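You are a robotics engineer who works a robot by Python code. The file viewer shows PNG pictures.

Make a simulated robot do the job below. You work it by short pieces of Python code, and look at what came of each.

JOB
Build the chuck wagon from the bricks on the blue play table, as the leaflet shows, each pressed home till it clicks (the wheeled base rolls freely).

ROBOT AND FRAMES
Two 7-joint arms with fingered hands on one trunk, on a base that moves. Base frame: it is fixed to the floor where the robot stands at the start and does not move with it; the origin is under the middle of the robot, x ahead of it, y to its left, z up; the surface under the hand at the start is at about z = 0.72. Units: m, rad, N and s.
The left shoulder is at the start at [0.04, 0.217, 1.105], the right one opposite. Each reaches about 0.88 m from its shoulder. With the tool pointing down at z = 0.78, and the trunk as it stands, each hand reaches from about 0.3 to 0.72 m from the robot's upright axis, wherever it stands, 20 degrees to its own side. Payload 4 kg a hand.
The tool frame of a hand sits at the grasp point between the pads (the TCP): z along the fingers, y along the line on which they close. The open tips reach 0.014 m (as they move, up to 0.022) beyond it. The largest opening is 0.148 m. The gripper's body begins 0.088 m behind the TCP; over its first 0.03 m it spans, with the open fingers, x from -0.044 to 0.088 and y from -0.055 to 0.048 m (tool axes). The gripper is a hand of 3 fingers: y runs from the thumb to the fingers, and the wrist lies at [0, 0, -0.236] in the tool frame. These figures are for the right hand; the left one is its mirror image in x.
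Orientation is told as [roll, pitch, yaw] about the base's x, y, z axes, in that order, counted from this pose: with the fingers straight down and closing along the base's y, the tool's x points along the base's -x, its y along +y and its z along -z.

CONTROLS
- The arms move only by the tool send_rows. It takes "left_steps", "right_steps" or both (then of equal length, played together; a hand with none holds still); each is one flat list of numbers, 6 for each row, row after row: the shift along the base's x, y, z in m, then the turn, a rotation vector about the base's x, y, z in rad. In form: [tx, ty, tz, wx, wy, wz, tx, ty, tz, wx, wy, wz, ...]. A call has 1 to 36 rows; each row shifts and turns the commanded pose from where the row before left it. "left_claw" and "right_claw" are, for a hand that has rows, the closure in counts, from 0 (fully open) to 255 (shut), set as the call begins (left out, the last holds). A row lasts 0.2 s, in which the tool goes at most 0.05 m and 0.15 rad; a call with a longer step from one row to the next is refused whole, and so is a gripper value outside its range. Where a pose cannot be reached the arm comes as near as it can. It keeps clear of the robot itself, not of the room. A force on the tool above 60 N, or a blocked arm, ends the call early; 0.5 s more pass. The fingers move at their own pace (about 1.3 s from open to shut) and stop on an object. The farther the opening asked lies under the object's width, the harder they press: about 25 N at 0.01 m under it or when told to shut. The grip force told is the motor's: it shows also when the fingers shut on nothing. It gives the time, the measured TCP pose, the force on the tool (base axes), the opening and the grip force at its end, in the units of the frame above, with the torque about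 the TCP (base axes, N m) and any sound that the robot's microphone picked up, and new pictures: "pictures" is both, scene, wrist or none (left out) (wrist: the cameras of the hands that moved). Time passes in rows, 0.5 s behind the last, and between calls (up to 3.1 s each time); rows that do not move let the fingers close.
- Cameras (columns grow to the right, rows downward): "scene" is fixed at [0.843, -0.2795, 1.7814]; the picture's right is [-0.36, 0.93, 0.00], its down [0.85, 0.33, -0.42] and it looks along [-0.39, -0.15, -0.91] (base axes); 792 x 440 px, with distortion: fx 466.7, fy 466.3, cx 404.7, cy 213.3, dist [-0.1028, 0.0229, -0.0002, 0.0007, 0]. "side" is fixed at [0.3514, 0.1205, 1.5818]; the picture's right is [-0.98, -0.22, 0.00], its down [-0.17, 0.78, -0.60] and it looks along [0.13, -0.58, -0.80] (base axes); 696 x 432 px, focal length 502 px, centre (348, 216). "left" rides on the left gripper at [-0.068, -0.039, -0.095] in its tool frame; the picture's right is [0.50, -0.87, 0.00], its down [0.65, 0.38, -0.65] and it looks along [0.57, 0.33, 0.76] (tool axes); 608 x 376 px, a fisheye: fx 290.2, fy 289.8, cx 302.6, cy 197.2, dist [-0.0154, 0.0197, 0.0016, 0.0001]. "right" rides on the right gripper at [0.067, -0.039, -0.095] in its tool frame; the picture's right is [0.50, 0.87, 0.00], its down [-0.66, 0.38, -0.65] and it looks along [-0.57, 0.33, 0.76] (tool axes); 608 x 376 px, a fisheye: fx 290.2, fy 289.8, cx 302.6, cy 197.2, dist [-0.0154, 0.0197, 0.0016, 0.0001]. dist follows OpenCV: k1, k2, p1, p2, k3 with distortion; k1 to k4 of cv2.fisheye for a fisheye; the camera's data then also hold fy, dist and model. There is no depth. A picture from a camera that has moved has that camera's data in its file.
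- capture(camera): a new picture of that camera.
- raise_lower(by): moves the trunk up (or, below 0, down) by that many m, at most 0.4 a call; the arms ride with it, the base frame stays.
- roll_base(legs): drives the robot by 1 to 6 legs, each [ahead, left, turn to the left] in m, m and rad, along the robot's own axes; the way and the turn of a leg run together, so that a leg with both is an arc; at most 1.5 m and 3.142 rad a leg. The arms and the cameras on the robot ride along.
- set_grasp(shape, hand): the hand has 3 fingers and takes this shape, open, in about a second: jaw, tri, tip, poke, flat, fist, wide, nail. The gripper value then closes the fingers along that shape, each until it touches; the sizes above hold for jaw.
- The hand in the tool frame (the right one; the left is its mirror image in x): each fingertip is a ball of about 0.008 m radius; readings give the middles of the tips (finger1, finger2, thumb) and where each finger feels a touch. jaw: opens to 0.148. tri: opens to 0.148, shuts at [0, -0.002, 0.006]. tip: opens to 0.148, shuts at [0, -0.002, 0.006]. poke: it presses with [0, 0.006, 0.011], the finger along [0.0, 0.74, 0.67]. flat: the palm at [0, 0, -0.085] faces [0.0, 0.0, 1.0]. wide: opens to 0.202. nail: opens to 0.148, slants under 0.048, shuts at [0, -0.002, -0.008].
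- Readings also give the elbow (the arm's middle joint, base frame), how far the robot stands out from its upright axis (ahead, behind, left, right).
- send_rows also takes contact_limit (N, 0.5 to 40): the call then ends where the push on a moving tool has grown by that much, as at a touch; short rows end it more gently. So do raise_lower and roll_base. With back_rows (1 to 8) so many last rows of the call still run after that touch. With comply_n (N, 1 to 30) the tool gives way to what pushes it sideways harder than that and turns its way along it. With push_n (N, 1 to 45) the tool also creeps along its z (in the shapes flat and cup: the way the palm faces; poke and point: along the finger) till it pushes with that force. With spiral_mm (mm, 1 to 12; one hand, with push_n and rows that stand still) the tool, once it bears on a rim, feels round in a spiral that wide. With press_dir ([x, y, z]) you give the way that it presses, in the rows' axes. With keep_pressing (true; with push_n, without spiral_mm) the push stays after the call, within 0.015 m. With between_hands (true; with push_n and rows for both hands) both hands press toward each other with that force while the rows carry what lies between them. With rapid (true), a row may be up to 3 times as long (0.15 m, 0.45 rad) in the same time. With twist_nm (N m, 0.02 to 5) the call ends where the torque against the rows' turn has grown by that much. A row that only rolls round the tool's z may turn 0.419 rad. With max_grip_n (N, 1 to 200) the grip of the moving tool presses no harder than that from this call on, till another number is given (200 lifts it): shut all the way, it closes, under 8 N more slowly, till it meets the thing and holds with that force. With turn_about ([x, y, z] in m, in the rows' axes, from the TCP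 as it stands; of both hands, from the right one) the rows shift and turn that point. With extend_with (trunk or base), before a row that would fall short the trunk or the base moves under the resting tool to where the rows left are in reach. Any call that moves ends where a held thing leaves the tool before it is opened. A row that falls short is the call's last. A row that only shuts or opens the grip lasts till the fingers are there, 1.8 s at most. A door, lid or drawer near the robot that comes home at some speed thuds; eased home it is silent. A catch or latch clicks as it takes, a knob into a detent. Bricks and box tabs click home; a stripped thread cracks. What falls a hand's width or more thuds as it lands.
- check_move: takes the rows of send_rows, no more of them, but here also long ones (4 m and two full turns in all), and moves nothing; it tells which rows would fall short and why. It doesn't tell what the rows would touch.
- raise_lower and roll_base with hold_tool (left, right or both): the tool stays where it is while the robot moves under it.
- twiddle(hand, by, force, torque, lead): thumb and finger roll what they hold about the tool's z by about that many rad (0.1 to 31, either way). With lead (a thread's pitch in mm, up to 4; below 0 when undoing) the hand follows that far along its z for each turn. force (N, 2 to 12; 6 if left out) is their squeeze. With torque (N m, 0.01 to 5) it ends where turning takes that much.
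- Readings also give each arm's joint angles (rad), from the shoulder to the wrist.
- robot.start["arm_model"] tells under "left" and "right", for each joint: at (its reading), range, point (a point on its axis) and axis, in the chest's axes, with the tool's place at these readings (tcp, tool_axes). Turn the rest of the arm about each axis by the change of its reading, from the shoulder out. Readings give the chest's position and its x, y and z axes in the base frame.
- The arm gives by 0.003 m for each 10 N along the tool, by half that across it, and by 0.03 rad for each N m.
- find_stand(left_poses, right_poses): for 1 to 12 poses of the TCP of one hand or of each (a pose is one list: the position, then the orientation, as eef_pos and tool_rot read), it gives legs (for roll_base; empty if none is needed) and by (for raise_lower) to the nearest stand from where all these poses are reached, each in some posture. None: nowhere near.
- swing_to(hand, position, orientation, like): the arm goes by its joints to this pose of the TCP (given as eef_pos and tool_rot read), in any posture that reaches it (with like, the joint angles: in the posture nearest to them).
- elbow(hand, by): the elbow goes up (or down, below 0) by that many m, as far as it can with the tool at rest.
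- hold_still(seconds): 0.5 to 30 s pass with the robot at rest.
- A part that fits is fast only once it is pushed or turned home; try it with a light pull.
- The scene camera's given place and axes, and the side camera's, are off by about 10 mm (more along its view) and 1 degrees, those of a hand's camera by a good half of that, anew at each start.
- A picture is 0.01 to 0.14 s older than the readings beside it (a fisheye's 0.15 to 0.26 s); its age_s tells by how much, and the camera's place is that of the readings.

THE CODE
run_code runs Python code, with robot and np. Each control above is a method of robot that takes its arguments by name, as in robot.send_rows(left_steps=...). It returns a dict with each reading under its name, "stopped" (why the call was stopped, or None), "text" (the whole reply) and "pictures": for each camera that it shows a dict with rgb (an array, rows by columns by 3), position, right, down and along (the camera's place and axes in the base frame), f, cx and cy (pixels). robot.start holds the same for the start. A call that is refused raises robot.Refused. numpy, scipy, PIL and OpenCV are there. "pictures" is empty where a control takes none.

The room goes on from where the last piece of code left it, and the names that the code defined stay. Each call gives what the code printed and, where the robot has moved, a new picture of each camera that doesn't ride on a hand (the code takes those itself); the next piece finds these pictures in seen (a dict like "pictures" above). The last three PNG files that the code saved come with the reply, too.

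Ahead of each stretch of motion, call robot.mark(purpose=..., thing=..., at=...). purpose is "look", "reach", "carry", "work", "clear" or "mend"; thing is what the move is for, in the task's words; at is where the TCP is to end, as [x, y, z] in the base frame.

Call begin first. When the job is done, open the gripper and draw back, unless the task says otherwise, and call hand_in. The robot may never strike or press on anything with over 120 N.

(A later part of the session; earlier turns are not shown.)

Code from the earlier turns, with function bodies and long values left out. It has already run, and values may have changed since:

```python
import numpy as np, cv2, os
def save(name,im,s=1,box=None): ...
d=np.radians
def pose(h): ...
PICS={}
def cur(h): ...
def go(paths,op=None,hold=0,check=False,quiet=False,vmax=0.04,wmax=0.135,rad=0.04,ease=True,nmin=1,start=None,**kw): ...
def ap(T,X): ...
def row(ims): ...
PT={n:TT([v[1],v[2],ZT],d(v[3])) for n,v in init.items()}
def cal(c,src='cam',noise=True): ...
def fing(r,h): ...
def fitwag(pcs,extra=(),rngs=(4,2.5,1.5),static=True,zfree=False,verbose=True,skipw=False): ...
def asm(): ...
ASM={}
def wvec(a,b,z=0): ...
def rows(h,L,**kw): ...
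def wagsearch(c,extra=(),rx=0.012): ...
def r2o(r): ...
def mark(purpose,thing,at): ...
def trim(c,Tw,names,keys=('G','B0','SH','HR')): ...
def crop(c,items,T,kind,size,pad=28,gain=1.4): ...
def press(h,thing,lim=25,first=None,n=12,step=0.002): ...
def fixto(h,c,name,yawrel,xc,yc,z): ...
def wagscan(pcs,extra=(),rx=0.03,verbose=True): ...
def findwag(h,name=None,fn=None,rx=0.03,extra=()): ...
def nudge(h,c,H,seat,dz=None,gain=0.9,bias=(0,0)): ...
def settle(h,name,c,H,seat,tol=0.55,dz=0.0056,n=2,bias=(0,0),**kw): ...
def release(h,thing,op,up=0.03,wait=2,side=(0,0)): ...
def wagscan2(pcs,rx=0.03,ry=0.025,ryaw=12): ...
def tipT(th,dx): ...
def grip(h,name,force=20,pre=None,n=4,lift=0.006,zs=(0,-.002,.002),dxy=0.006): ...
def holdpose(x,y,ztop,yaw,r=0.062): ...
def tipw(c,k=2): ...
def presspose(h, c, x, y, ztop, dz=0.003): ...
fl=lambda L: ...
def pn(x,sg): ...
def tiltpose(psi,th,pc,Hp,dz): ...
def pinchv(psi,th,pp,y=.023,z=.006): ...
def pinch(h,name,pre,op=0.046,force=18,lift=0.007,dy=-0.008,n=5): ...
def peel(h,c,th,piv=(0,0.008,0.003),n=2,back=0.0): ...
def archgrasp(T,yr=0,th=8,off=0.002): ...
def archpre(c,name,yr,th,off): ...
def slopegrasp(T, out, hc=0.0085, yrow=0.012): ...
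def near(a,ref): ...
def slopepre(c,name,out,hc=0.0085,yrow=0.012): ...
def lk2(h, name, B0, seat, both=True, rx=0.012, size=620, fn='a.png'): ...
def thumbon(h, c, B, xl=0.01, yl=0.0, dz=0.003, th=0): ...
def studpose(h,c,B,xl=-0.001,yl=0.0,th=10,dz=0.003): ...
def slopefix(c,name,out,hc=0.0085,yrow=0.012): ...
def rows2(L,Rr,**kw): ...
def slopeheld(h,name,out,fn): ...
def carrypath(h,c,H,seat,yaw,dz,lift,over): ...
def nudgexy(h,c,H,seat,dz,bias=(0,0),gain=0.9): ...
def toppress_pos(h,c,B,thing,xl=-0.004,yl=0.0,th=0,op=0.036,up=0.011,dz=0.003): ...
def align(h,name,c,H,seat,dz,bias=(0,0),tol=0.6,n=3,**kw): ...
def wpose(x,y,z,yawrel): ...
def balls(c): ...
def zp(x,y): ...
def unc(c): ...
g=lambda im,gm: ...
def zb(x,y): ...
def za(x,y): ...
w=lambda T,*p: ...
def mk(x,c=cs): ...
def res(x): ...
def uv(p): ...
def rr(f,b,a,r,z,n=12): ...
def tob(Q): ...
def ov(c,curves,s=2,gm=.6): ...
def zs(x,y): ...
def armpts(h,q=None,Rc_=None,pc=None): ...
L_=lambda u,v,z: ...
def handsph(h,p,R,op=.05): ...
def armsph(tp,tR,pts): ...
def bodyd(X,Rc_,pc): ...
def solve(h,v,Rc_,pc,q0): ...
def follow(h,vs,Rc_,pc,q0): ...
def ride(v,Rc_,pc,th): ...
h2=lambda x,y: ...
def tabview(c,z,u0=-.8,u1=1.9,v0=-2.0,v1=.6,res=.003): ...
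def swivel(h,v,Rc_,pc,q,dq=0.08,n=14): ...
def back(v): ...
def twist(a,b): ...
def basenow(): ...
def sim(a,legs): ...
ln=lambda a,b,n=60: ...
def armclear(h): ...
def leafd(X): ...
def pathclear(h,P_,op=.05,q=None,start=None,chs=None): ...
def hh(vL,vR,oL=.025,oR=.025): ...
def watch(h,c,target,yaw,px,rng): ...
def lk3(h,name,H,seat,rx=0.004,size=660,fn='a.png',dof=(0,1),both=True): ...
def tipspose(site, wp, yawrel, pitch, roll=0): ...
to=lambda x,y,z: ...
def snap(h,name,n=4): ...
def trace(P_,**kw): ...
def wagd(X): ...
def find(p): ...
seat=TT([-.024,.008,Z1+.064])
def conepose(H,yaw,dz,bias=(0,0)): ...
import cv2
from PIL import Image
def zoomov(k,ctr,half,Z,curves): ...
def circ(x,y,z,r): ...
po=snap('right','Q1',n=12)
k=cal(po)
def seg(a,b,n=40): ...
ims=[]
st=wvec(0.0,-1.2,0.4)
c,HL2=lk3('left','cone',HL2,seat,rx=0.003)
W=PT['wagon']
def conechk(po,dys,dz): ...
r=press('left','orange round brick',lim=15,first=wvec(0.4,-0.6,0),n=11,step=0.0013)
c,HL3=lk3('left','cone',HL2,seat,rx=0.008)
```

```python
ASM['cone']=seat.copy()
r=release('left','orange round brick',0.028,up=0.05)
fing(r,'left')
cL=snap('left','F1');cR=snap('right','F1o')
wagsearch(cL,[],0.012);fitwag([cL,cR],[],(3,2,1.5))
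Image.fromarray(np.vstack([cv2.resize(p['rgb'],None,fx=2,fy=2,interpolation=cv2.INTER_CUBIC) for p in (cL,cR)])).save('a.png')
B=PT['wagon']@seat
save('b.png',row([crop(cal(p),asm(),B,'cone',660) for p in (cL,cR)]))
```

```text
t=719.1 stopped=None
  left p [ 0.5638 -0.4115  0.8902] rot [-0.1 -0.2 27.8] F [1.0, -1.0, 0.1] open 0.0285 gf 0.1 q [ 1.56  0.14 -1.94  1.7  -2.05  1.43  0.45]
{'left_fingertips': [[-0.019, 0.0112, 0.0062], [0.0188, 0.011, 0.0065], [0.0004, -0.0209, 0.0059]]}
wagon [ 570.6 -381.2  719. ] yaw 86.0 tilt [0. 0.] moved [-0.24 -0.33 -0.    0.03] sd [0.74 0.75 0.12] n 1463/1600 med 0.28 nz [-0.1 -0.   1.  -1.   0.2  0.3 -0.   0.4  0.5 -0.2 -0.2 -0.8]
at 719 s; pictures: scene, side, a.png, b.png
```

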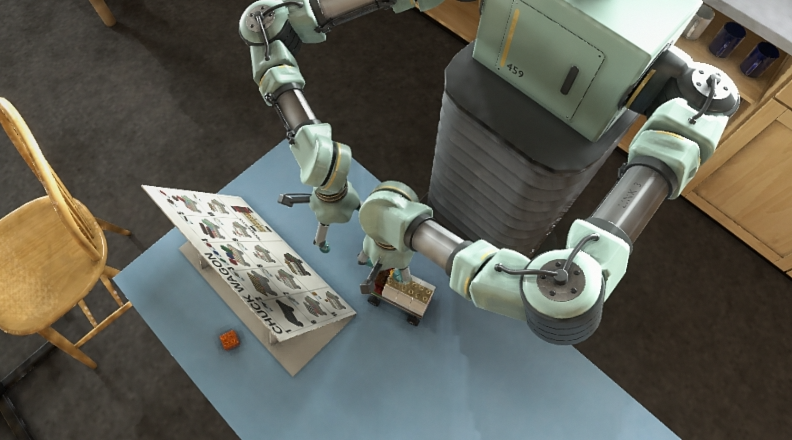

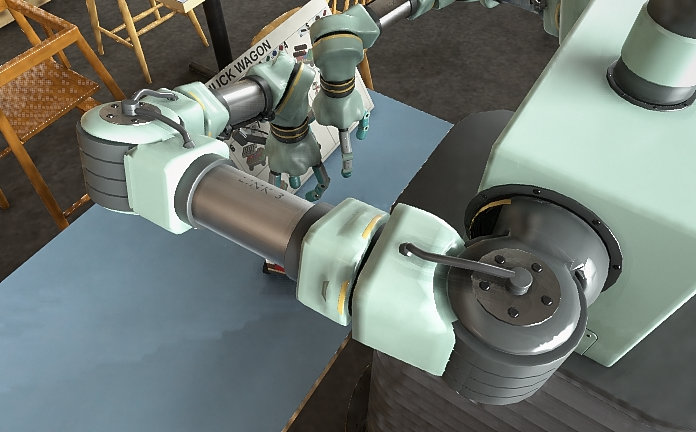

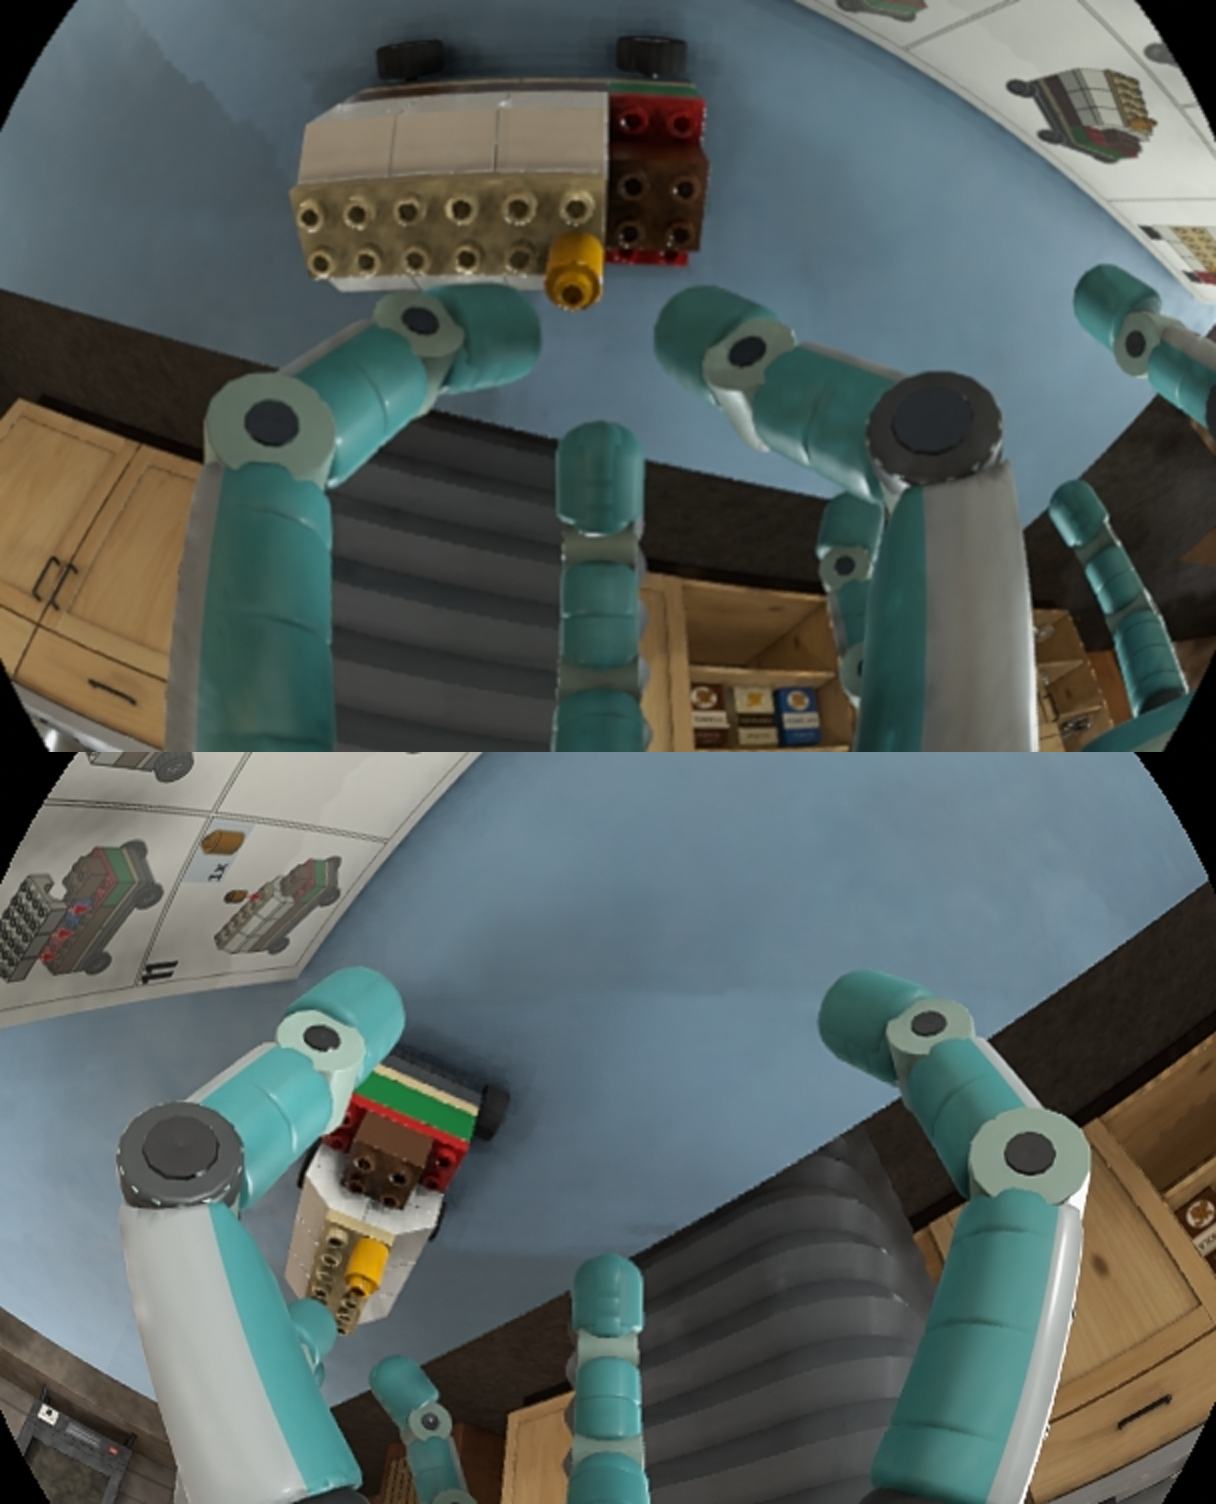

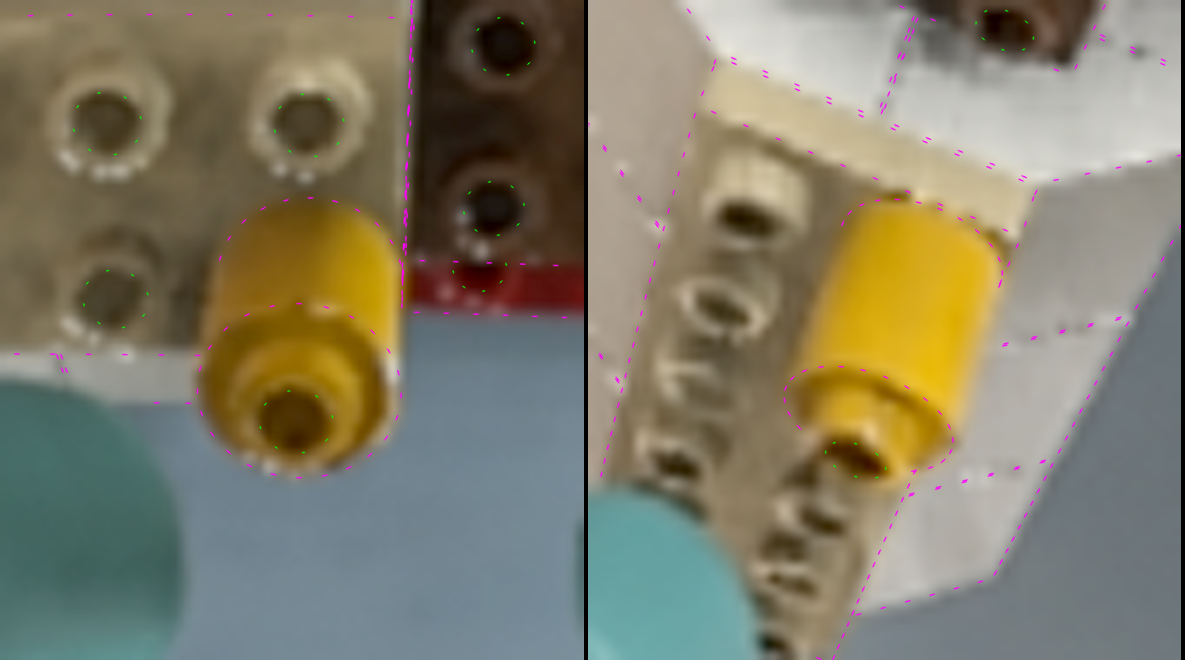

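```python
print(cur('left'),cur('right'))
vL=np.r_[0.54,-0.16,0.96,cur('left')[3]-d(20),0,0];vR=np.r_[0.42,-0.58,0.96,cur('right')[3]-d(25),0,0]
go({'left':[vL],'right':[vR]},check=True)
```

```text
[ 0.5638     -0.4115      0.8902      0.485998    0.00098416 -0.00400393] [ 0.5178     -0.5455      0.8756      1.502999   -0.00192766  0.00113319]
8 rows: every row is in reach
left fingertips at the last pose, as now bent (base frame): [[0.556, -0.147, 0.953], [0.518, -0.153, 0.953], [0.541, -0.182, 0.953]]
right fingertips at the last pose, as now bent (base frame): [[0.371, -0.61, 0.954], [0.419, -0.522, 0.954], [0.471, -0.608, 0.954]]
at 719 s; pictures: scene, side
```

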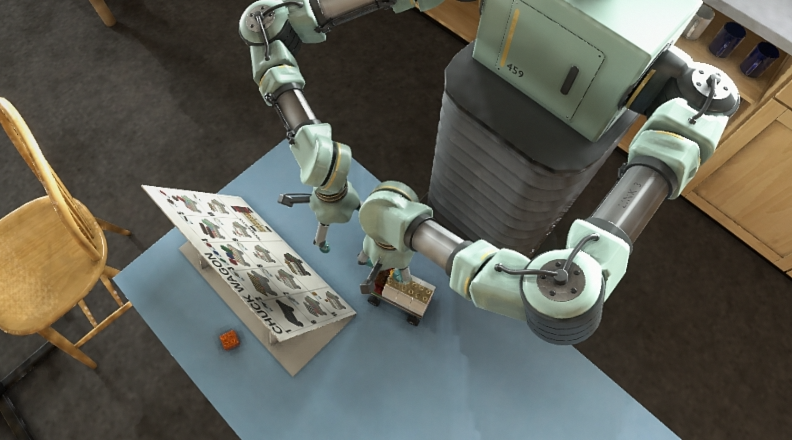

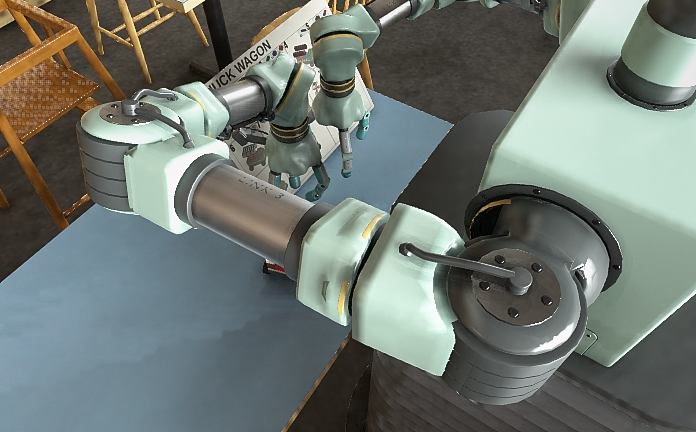

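```python
vL=np.r_[0.53,-0.17,0.96,cur('left')[3],0,0];vR=np.r_[0.43,-0.57,0.95,cur('right')[3]-d(15),0,0]
pathclear('left',[vL],op=.14);pathclear('right',[vR],op=.14)
print('hand-hand',hh(cur('left'),cur('right'),.148,.148),hh(cur('left'),cur('right'),.06,.11))
tr=trace({'left':[vL],'right':[vR]})
print([round(hh(a,b,min(.148,.03+.024*i),min(.148,.1+.024*i)),3) for i,(a,b) in enumerate(zip(tr['left'],tr['right']))])
```

```text
left ikerr 0.0000 arm 251 hand 103 body 113 elbow z 1.292 [ 1.8   0.79 -2.07  2.46 -2.16  1.47  0.52]
right ikerr 0.0000 arm 238 hand 77 body 162 elbow z 1.191 [ 1.35  0.89 -1.51  2.27 -2.37  1.91  0.72]
hand-hand 0.03595873311303238 0.03792078157989245
[np.float64(0.038), np.float64(0.058), np.float64(0.096), np.float64(0.13), np.float64(0.158), np.float64(0.188), np.float64(0.222), np.float64(0.252), np.float64(0.263)]
at 719 s; pictures: none, as the robot has not moved
```

```python
mark('clear','chuck wagon',vL)
r=go({'left':[vL],'right':[vR]},op={'left':0.148,'right':0.148})
cL=snap('left','G1',8);cR=snap('right','G1o',8);cS=snap('side','G1s',8);cC=snap('scene','G1c',8)
Image.fromarray(np.vstack([cv2.resize(p['rgb'],None,fx=2,fy=2,interpolation=cv2.INTER_CUBIC) for p in (cL,cR)])).save('a.png')
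def zc(p,u,v,hw,Z): return cv2.resize(p['rgb'][v-hw:v+hw,u-hw:u+hw],None,fx=Z,fy=Z,interpolation=cv2.INTER_CUBIC)
Image.fromarray(np.hstack([zc(cS,295,240,60,6),zc(cC,400,295,60,6)])).save('b.png')
```

```text
t=721.3 stopped=None
  left p [ 0.5293 -0.1717  0.9601] rot [-0.1 -0.2 27.8] F [0.7, -0.3, -0.1] open 0.1472 gf 0.0 q [ 1.78  0.8  -2.04  2.47 -2.17  1.49  0.51]
  right p [ 0.4302 -0.5709  0.9498] rot [ 0.   0.1 71.3] F [0.1, 0.0, 0.5] open 0.1472 gf 0.0 q [ 1.35  0.89 -1.51  2.28 -2.37  1.92  0.72]
   miss mm [-0.7 -1.7  0.1] deg [ 0.    0.03 -0.18]
   miss mm [ 0.2 -0.9 -0.2] deg [ 0.16 -0.05  0.02]
at 721 s; pictures: scene, side, a.png, b.png
```

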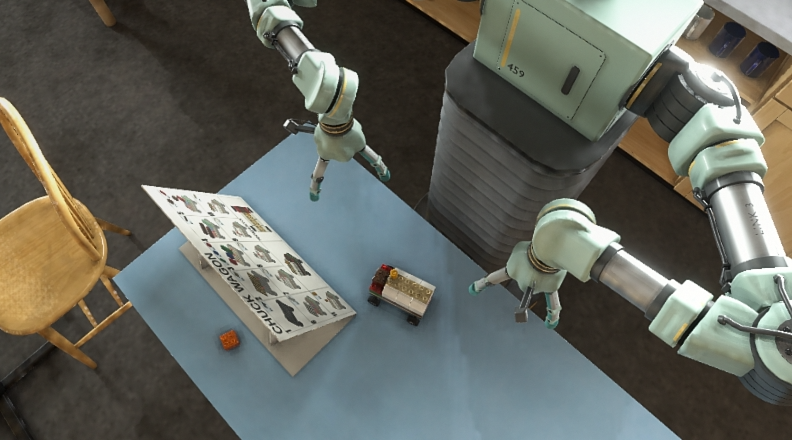

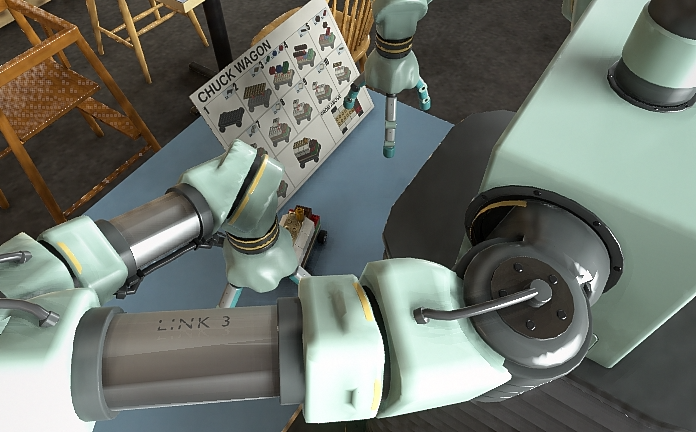

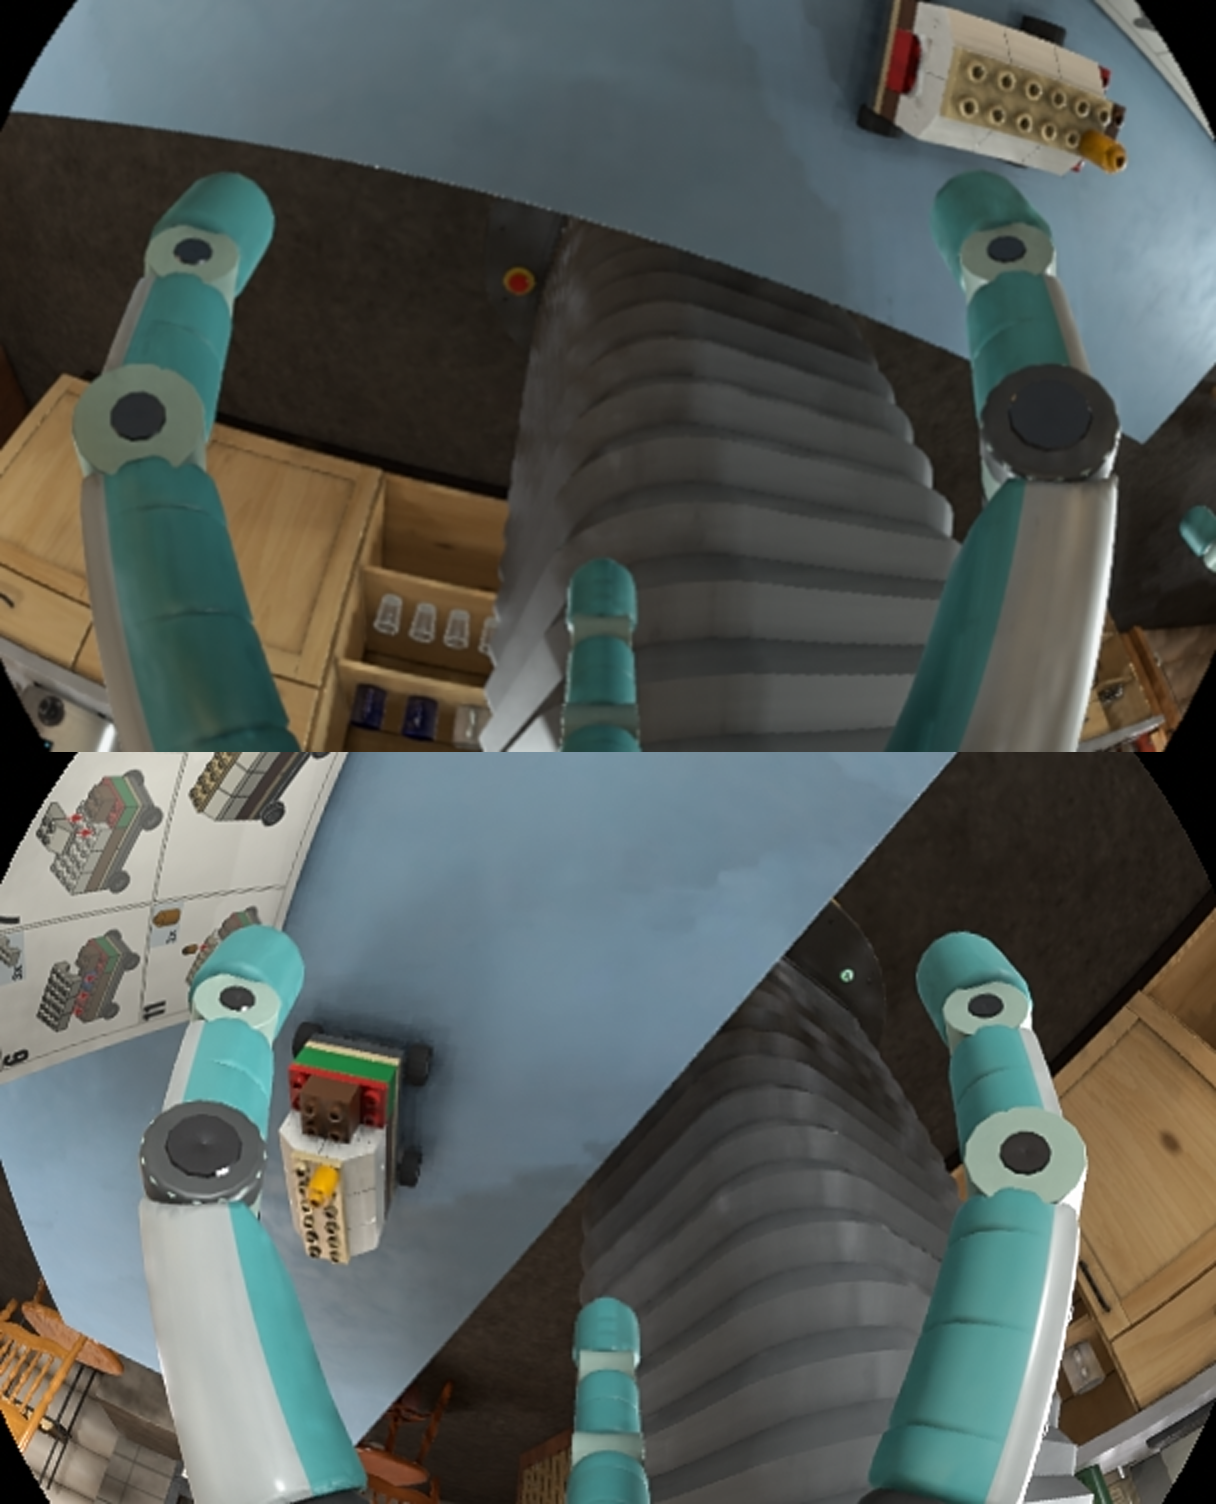

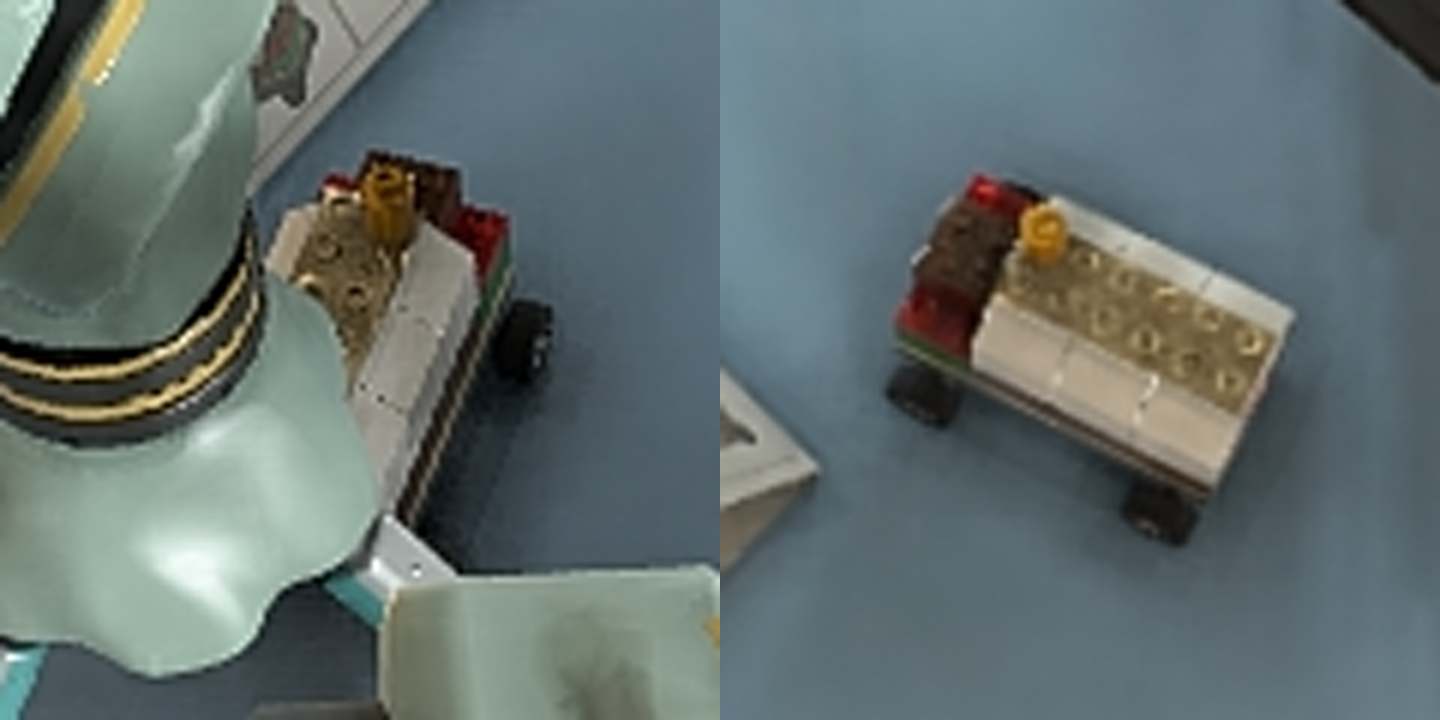

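```python
wagsearch(cR,[],0.012);fitwag([cL,cR],[],(3,2,1.5))
a=cv2.resize(cL['rgb'][0:100,420:580],None,fx=8,fy=8,interpolation=cv2.INTER_LANCZOS4)
Image.fromarray(np.clip(a*1.25,0,255).astype(np.uint8)).save('a.png')
s0=robot.start['pictures']['scene']['rgb']
Image.fromarray(np.vstack([cv2.resize(x[120:440,100:740],None,fx=2,fy=2,interpolation=cv2.INTER_CUBIC) for x in (s0,cC['rgb'])])).save('b.png')
p=PICS['F1']
Image.fromarray(np.hstack([cv2.resize(p['rgb'][10:160,488:608],None,fx=5,fy=5,interpolation=cv2.INTER_LANCZOS4),cv2.resize(cR['rgb'][120:270,120:240],None,fx=5,fy=5,interpolation=cv2.INTER_LANCZOS4)])).save('c.png')
print(list(ASM))
```

```text
wagon [ 570.8 -381.8  719. ] yaw 86.0 tilt [0. 0.] moved [-0.03  1.79 -0.05 -0.  ] sd [0.82 0.81 0.12] n 1608/1714 med 0.28 nz [-0.6 -0.2 -0.2  2.2  0.4  0.1  0.3  0.7  0.2 -1.7  0.2 -2.6]
['plateR', 'plateL', 'red', 'blue', 'green', 'n16', 'f16', 'rplate', 'brown', 'archn', 'archm', 'archf', 'sa', 'sc', 'sd', 'sb', 'se', 'sf', 'p26', 'cone']
at 721 s; pictures: a.png, b.png, c.png
```

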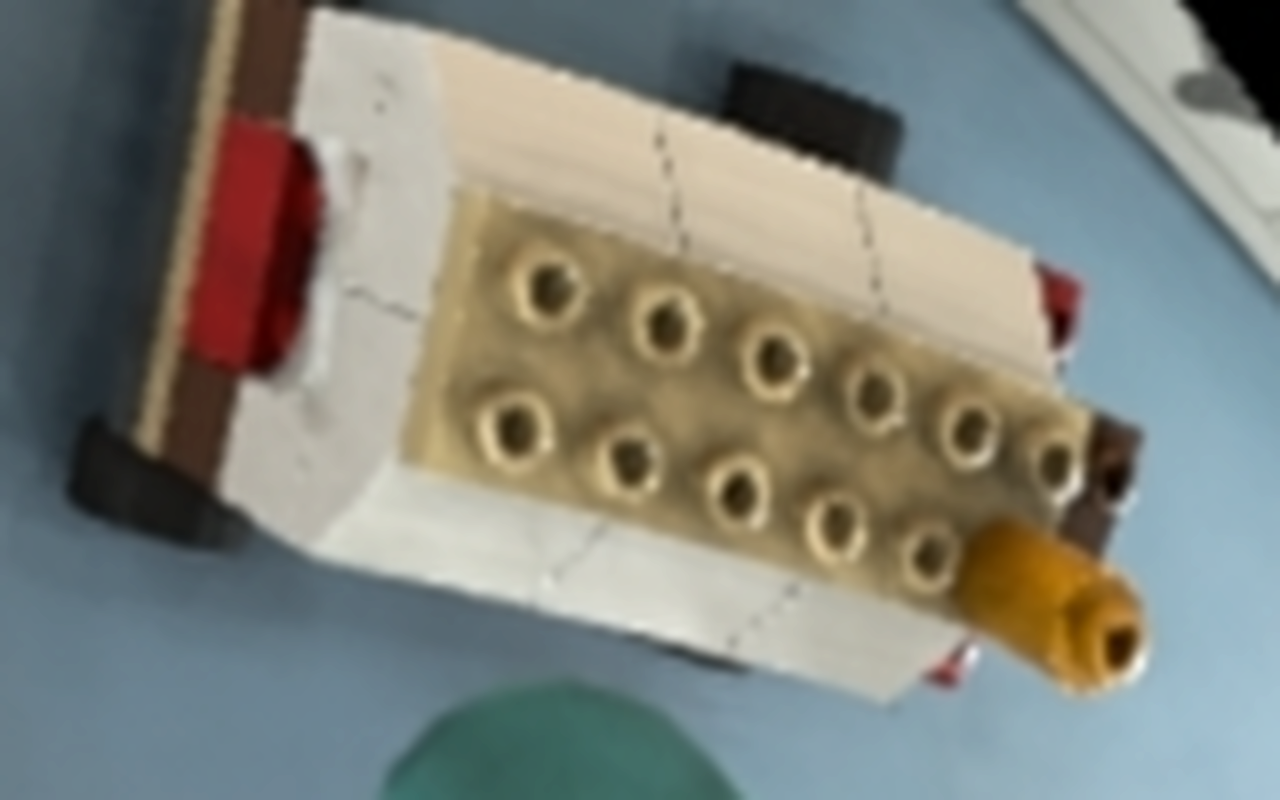

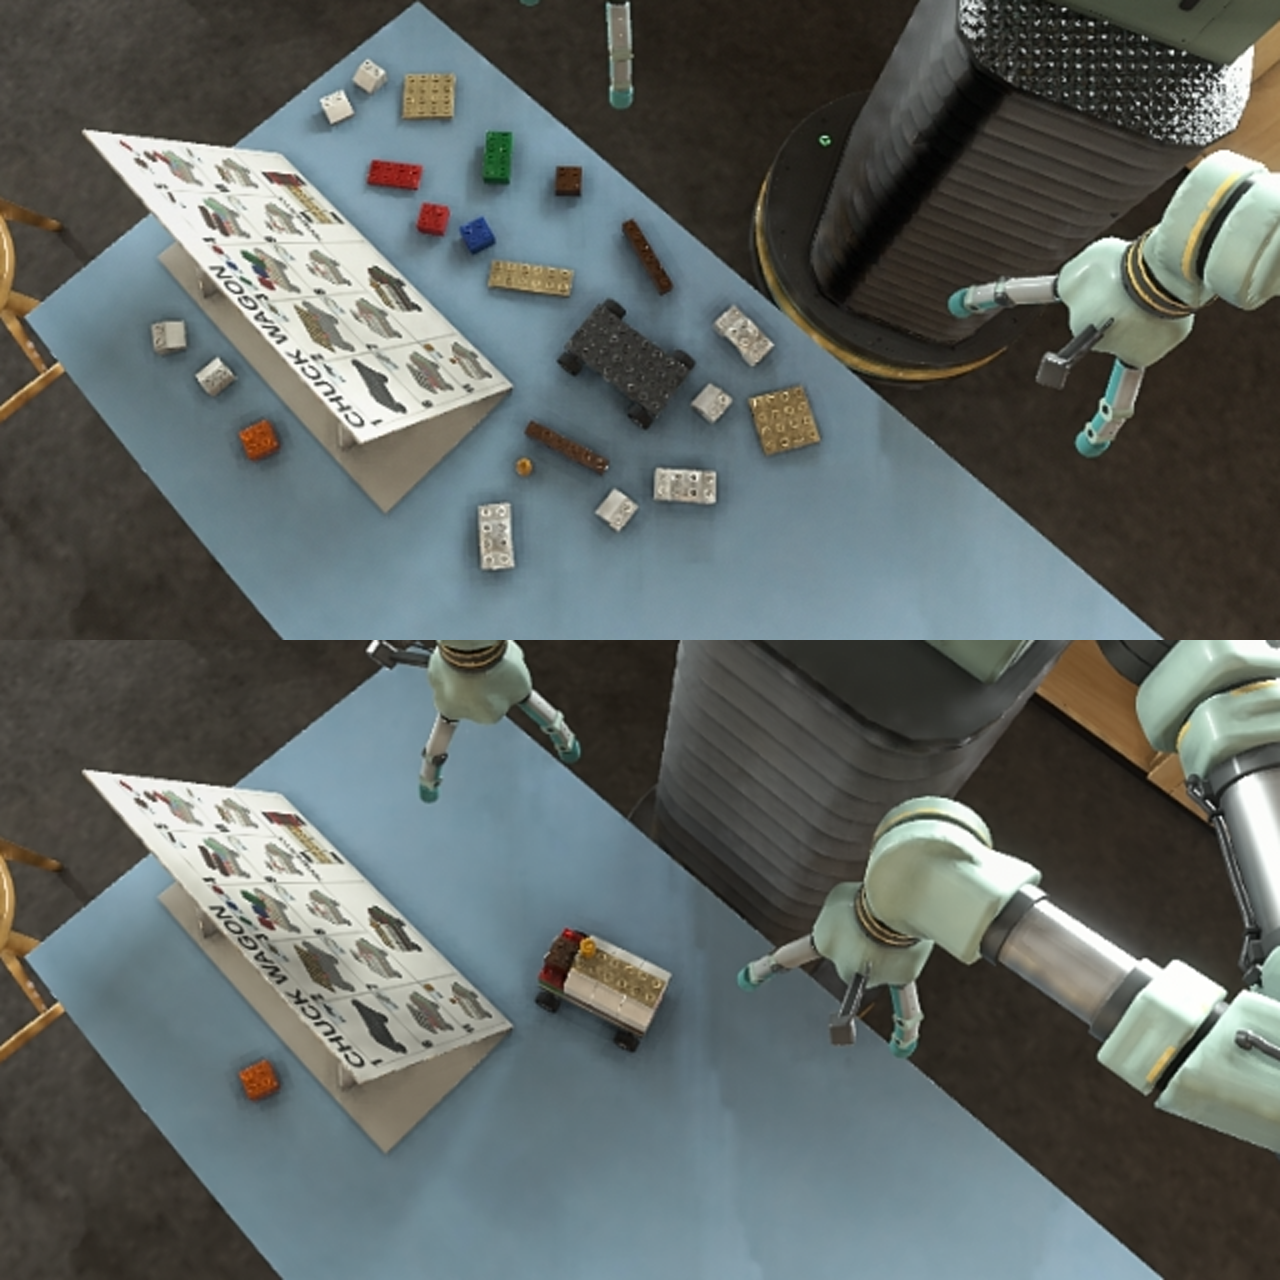

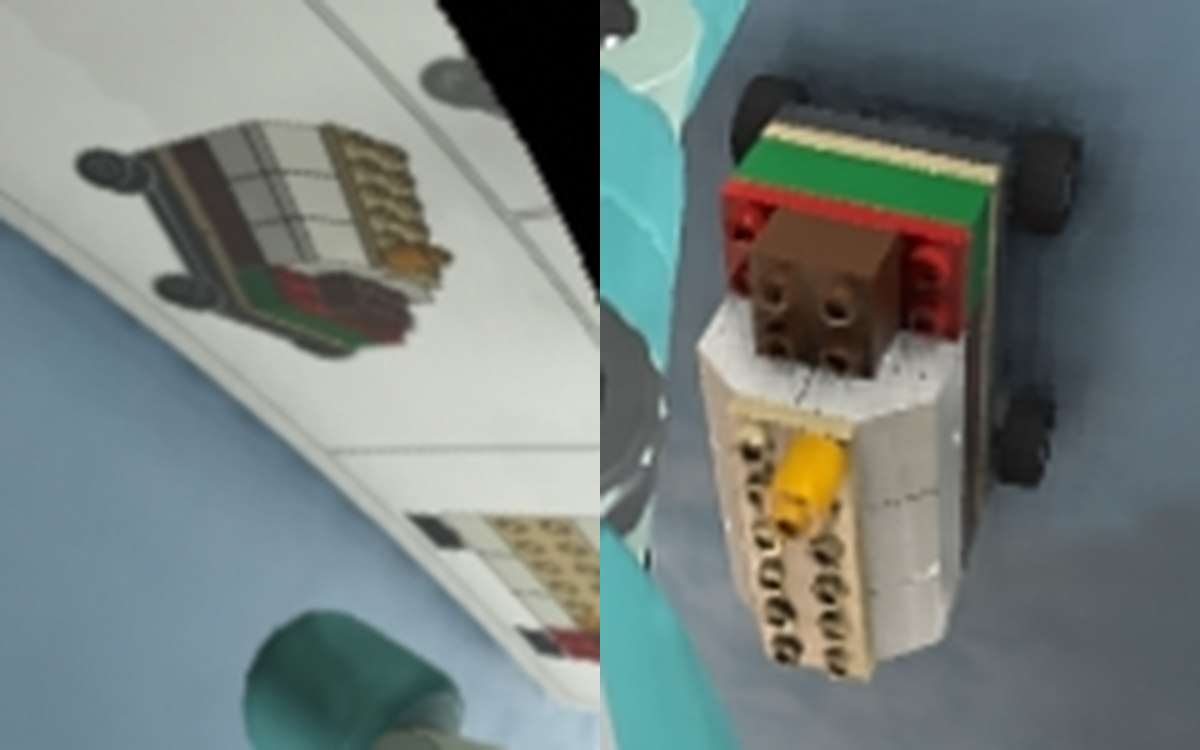

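Request:
hand_in()

```text
Handed in.
```

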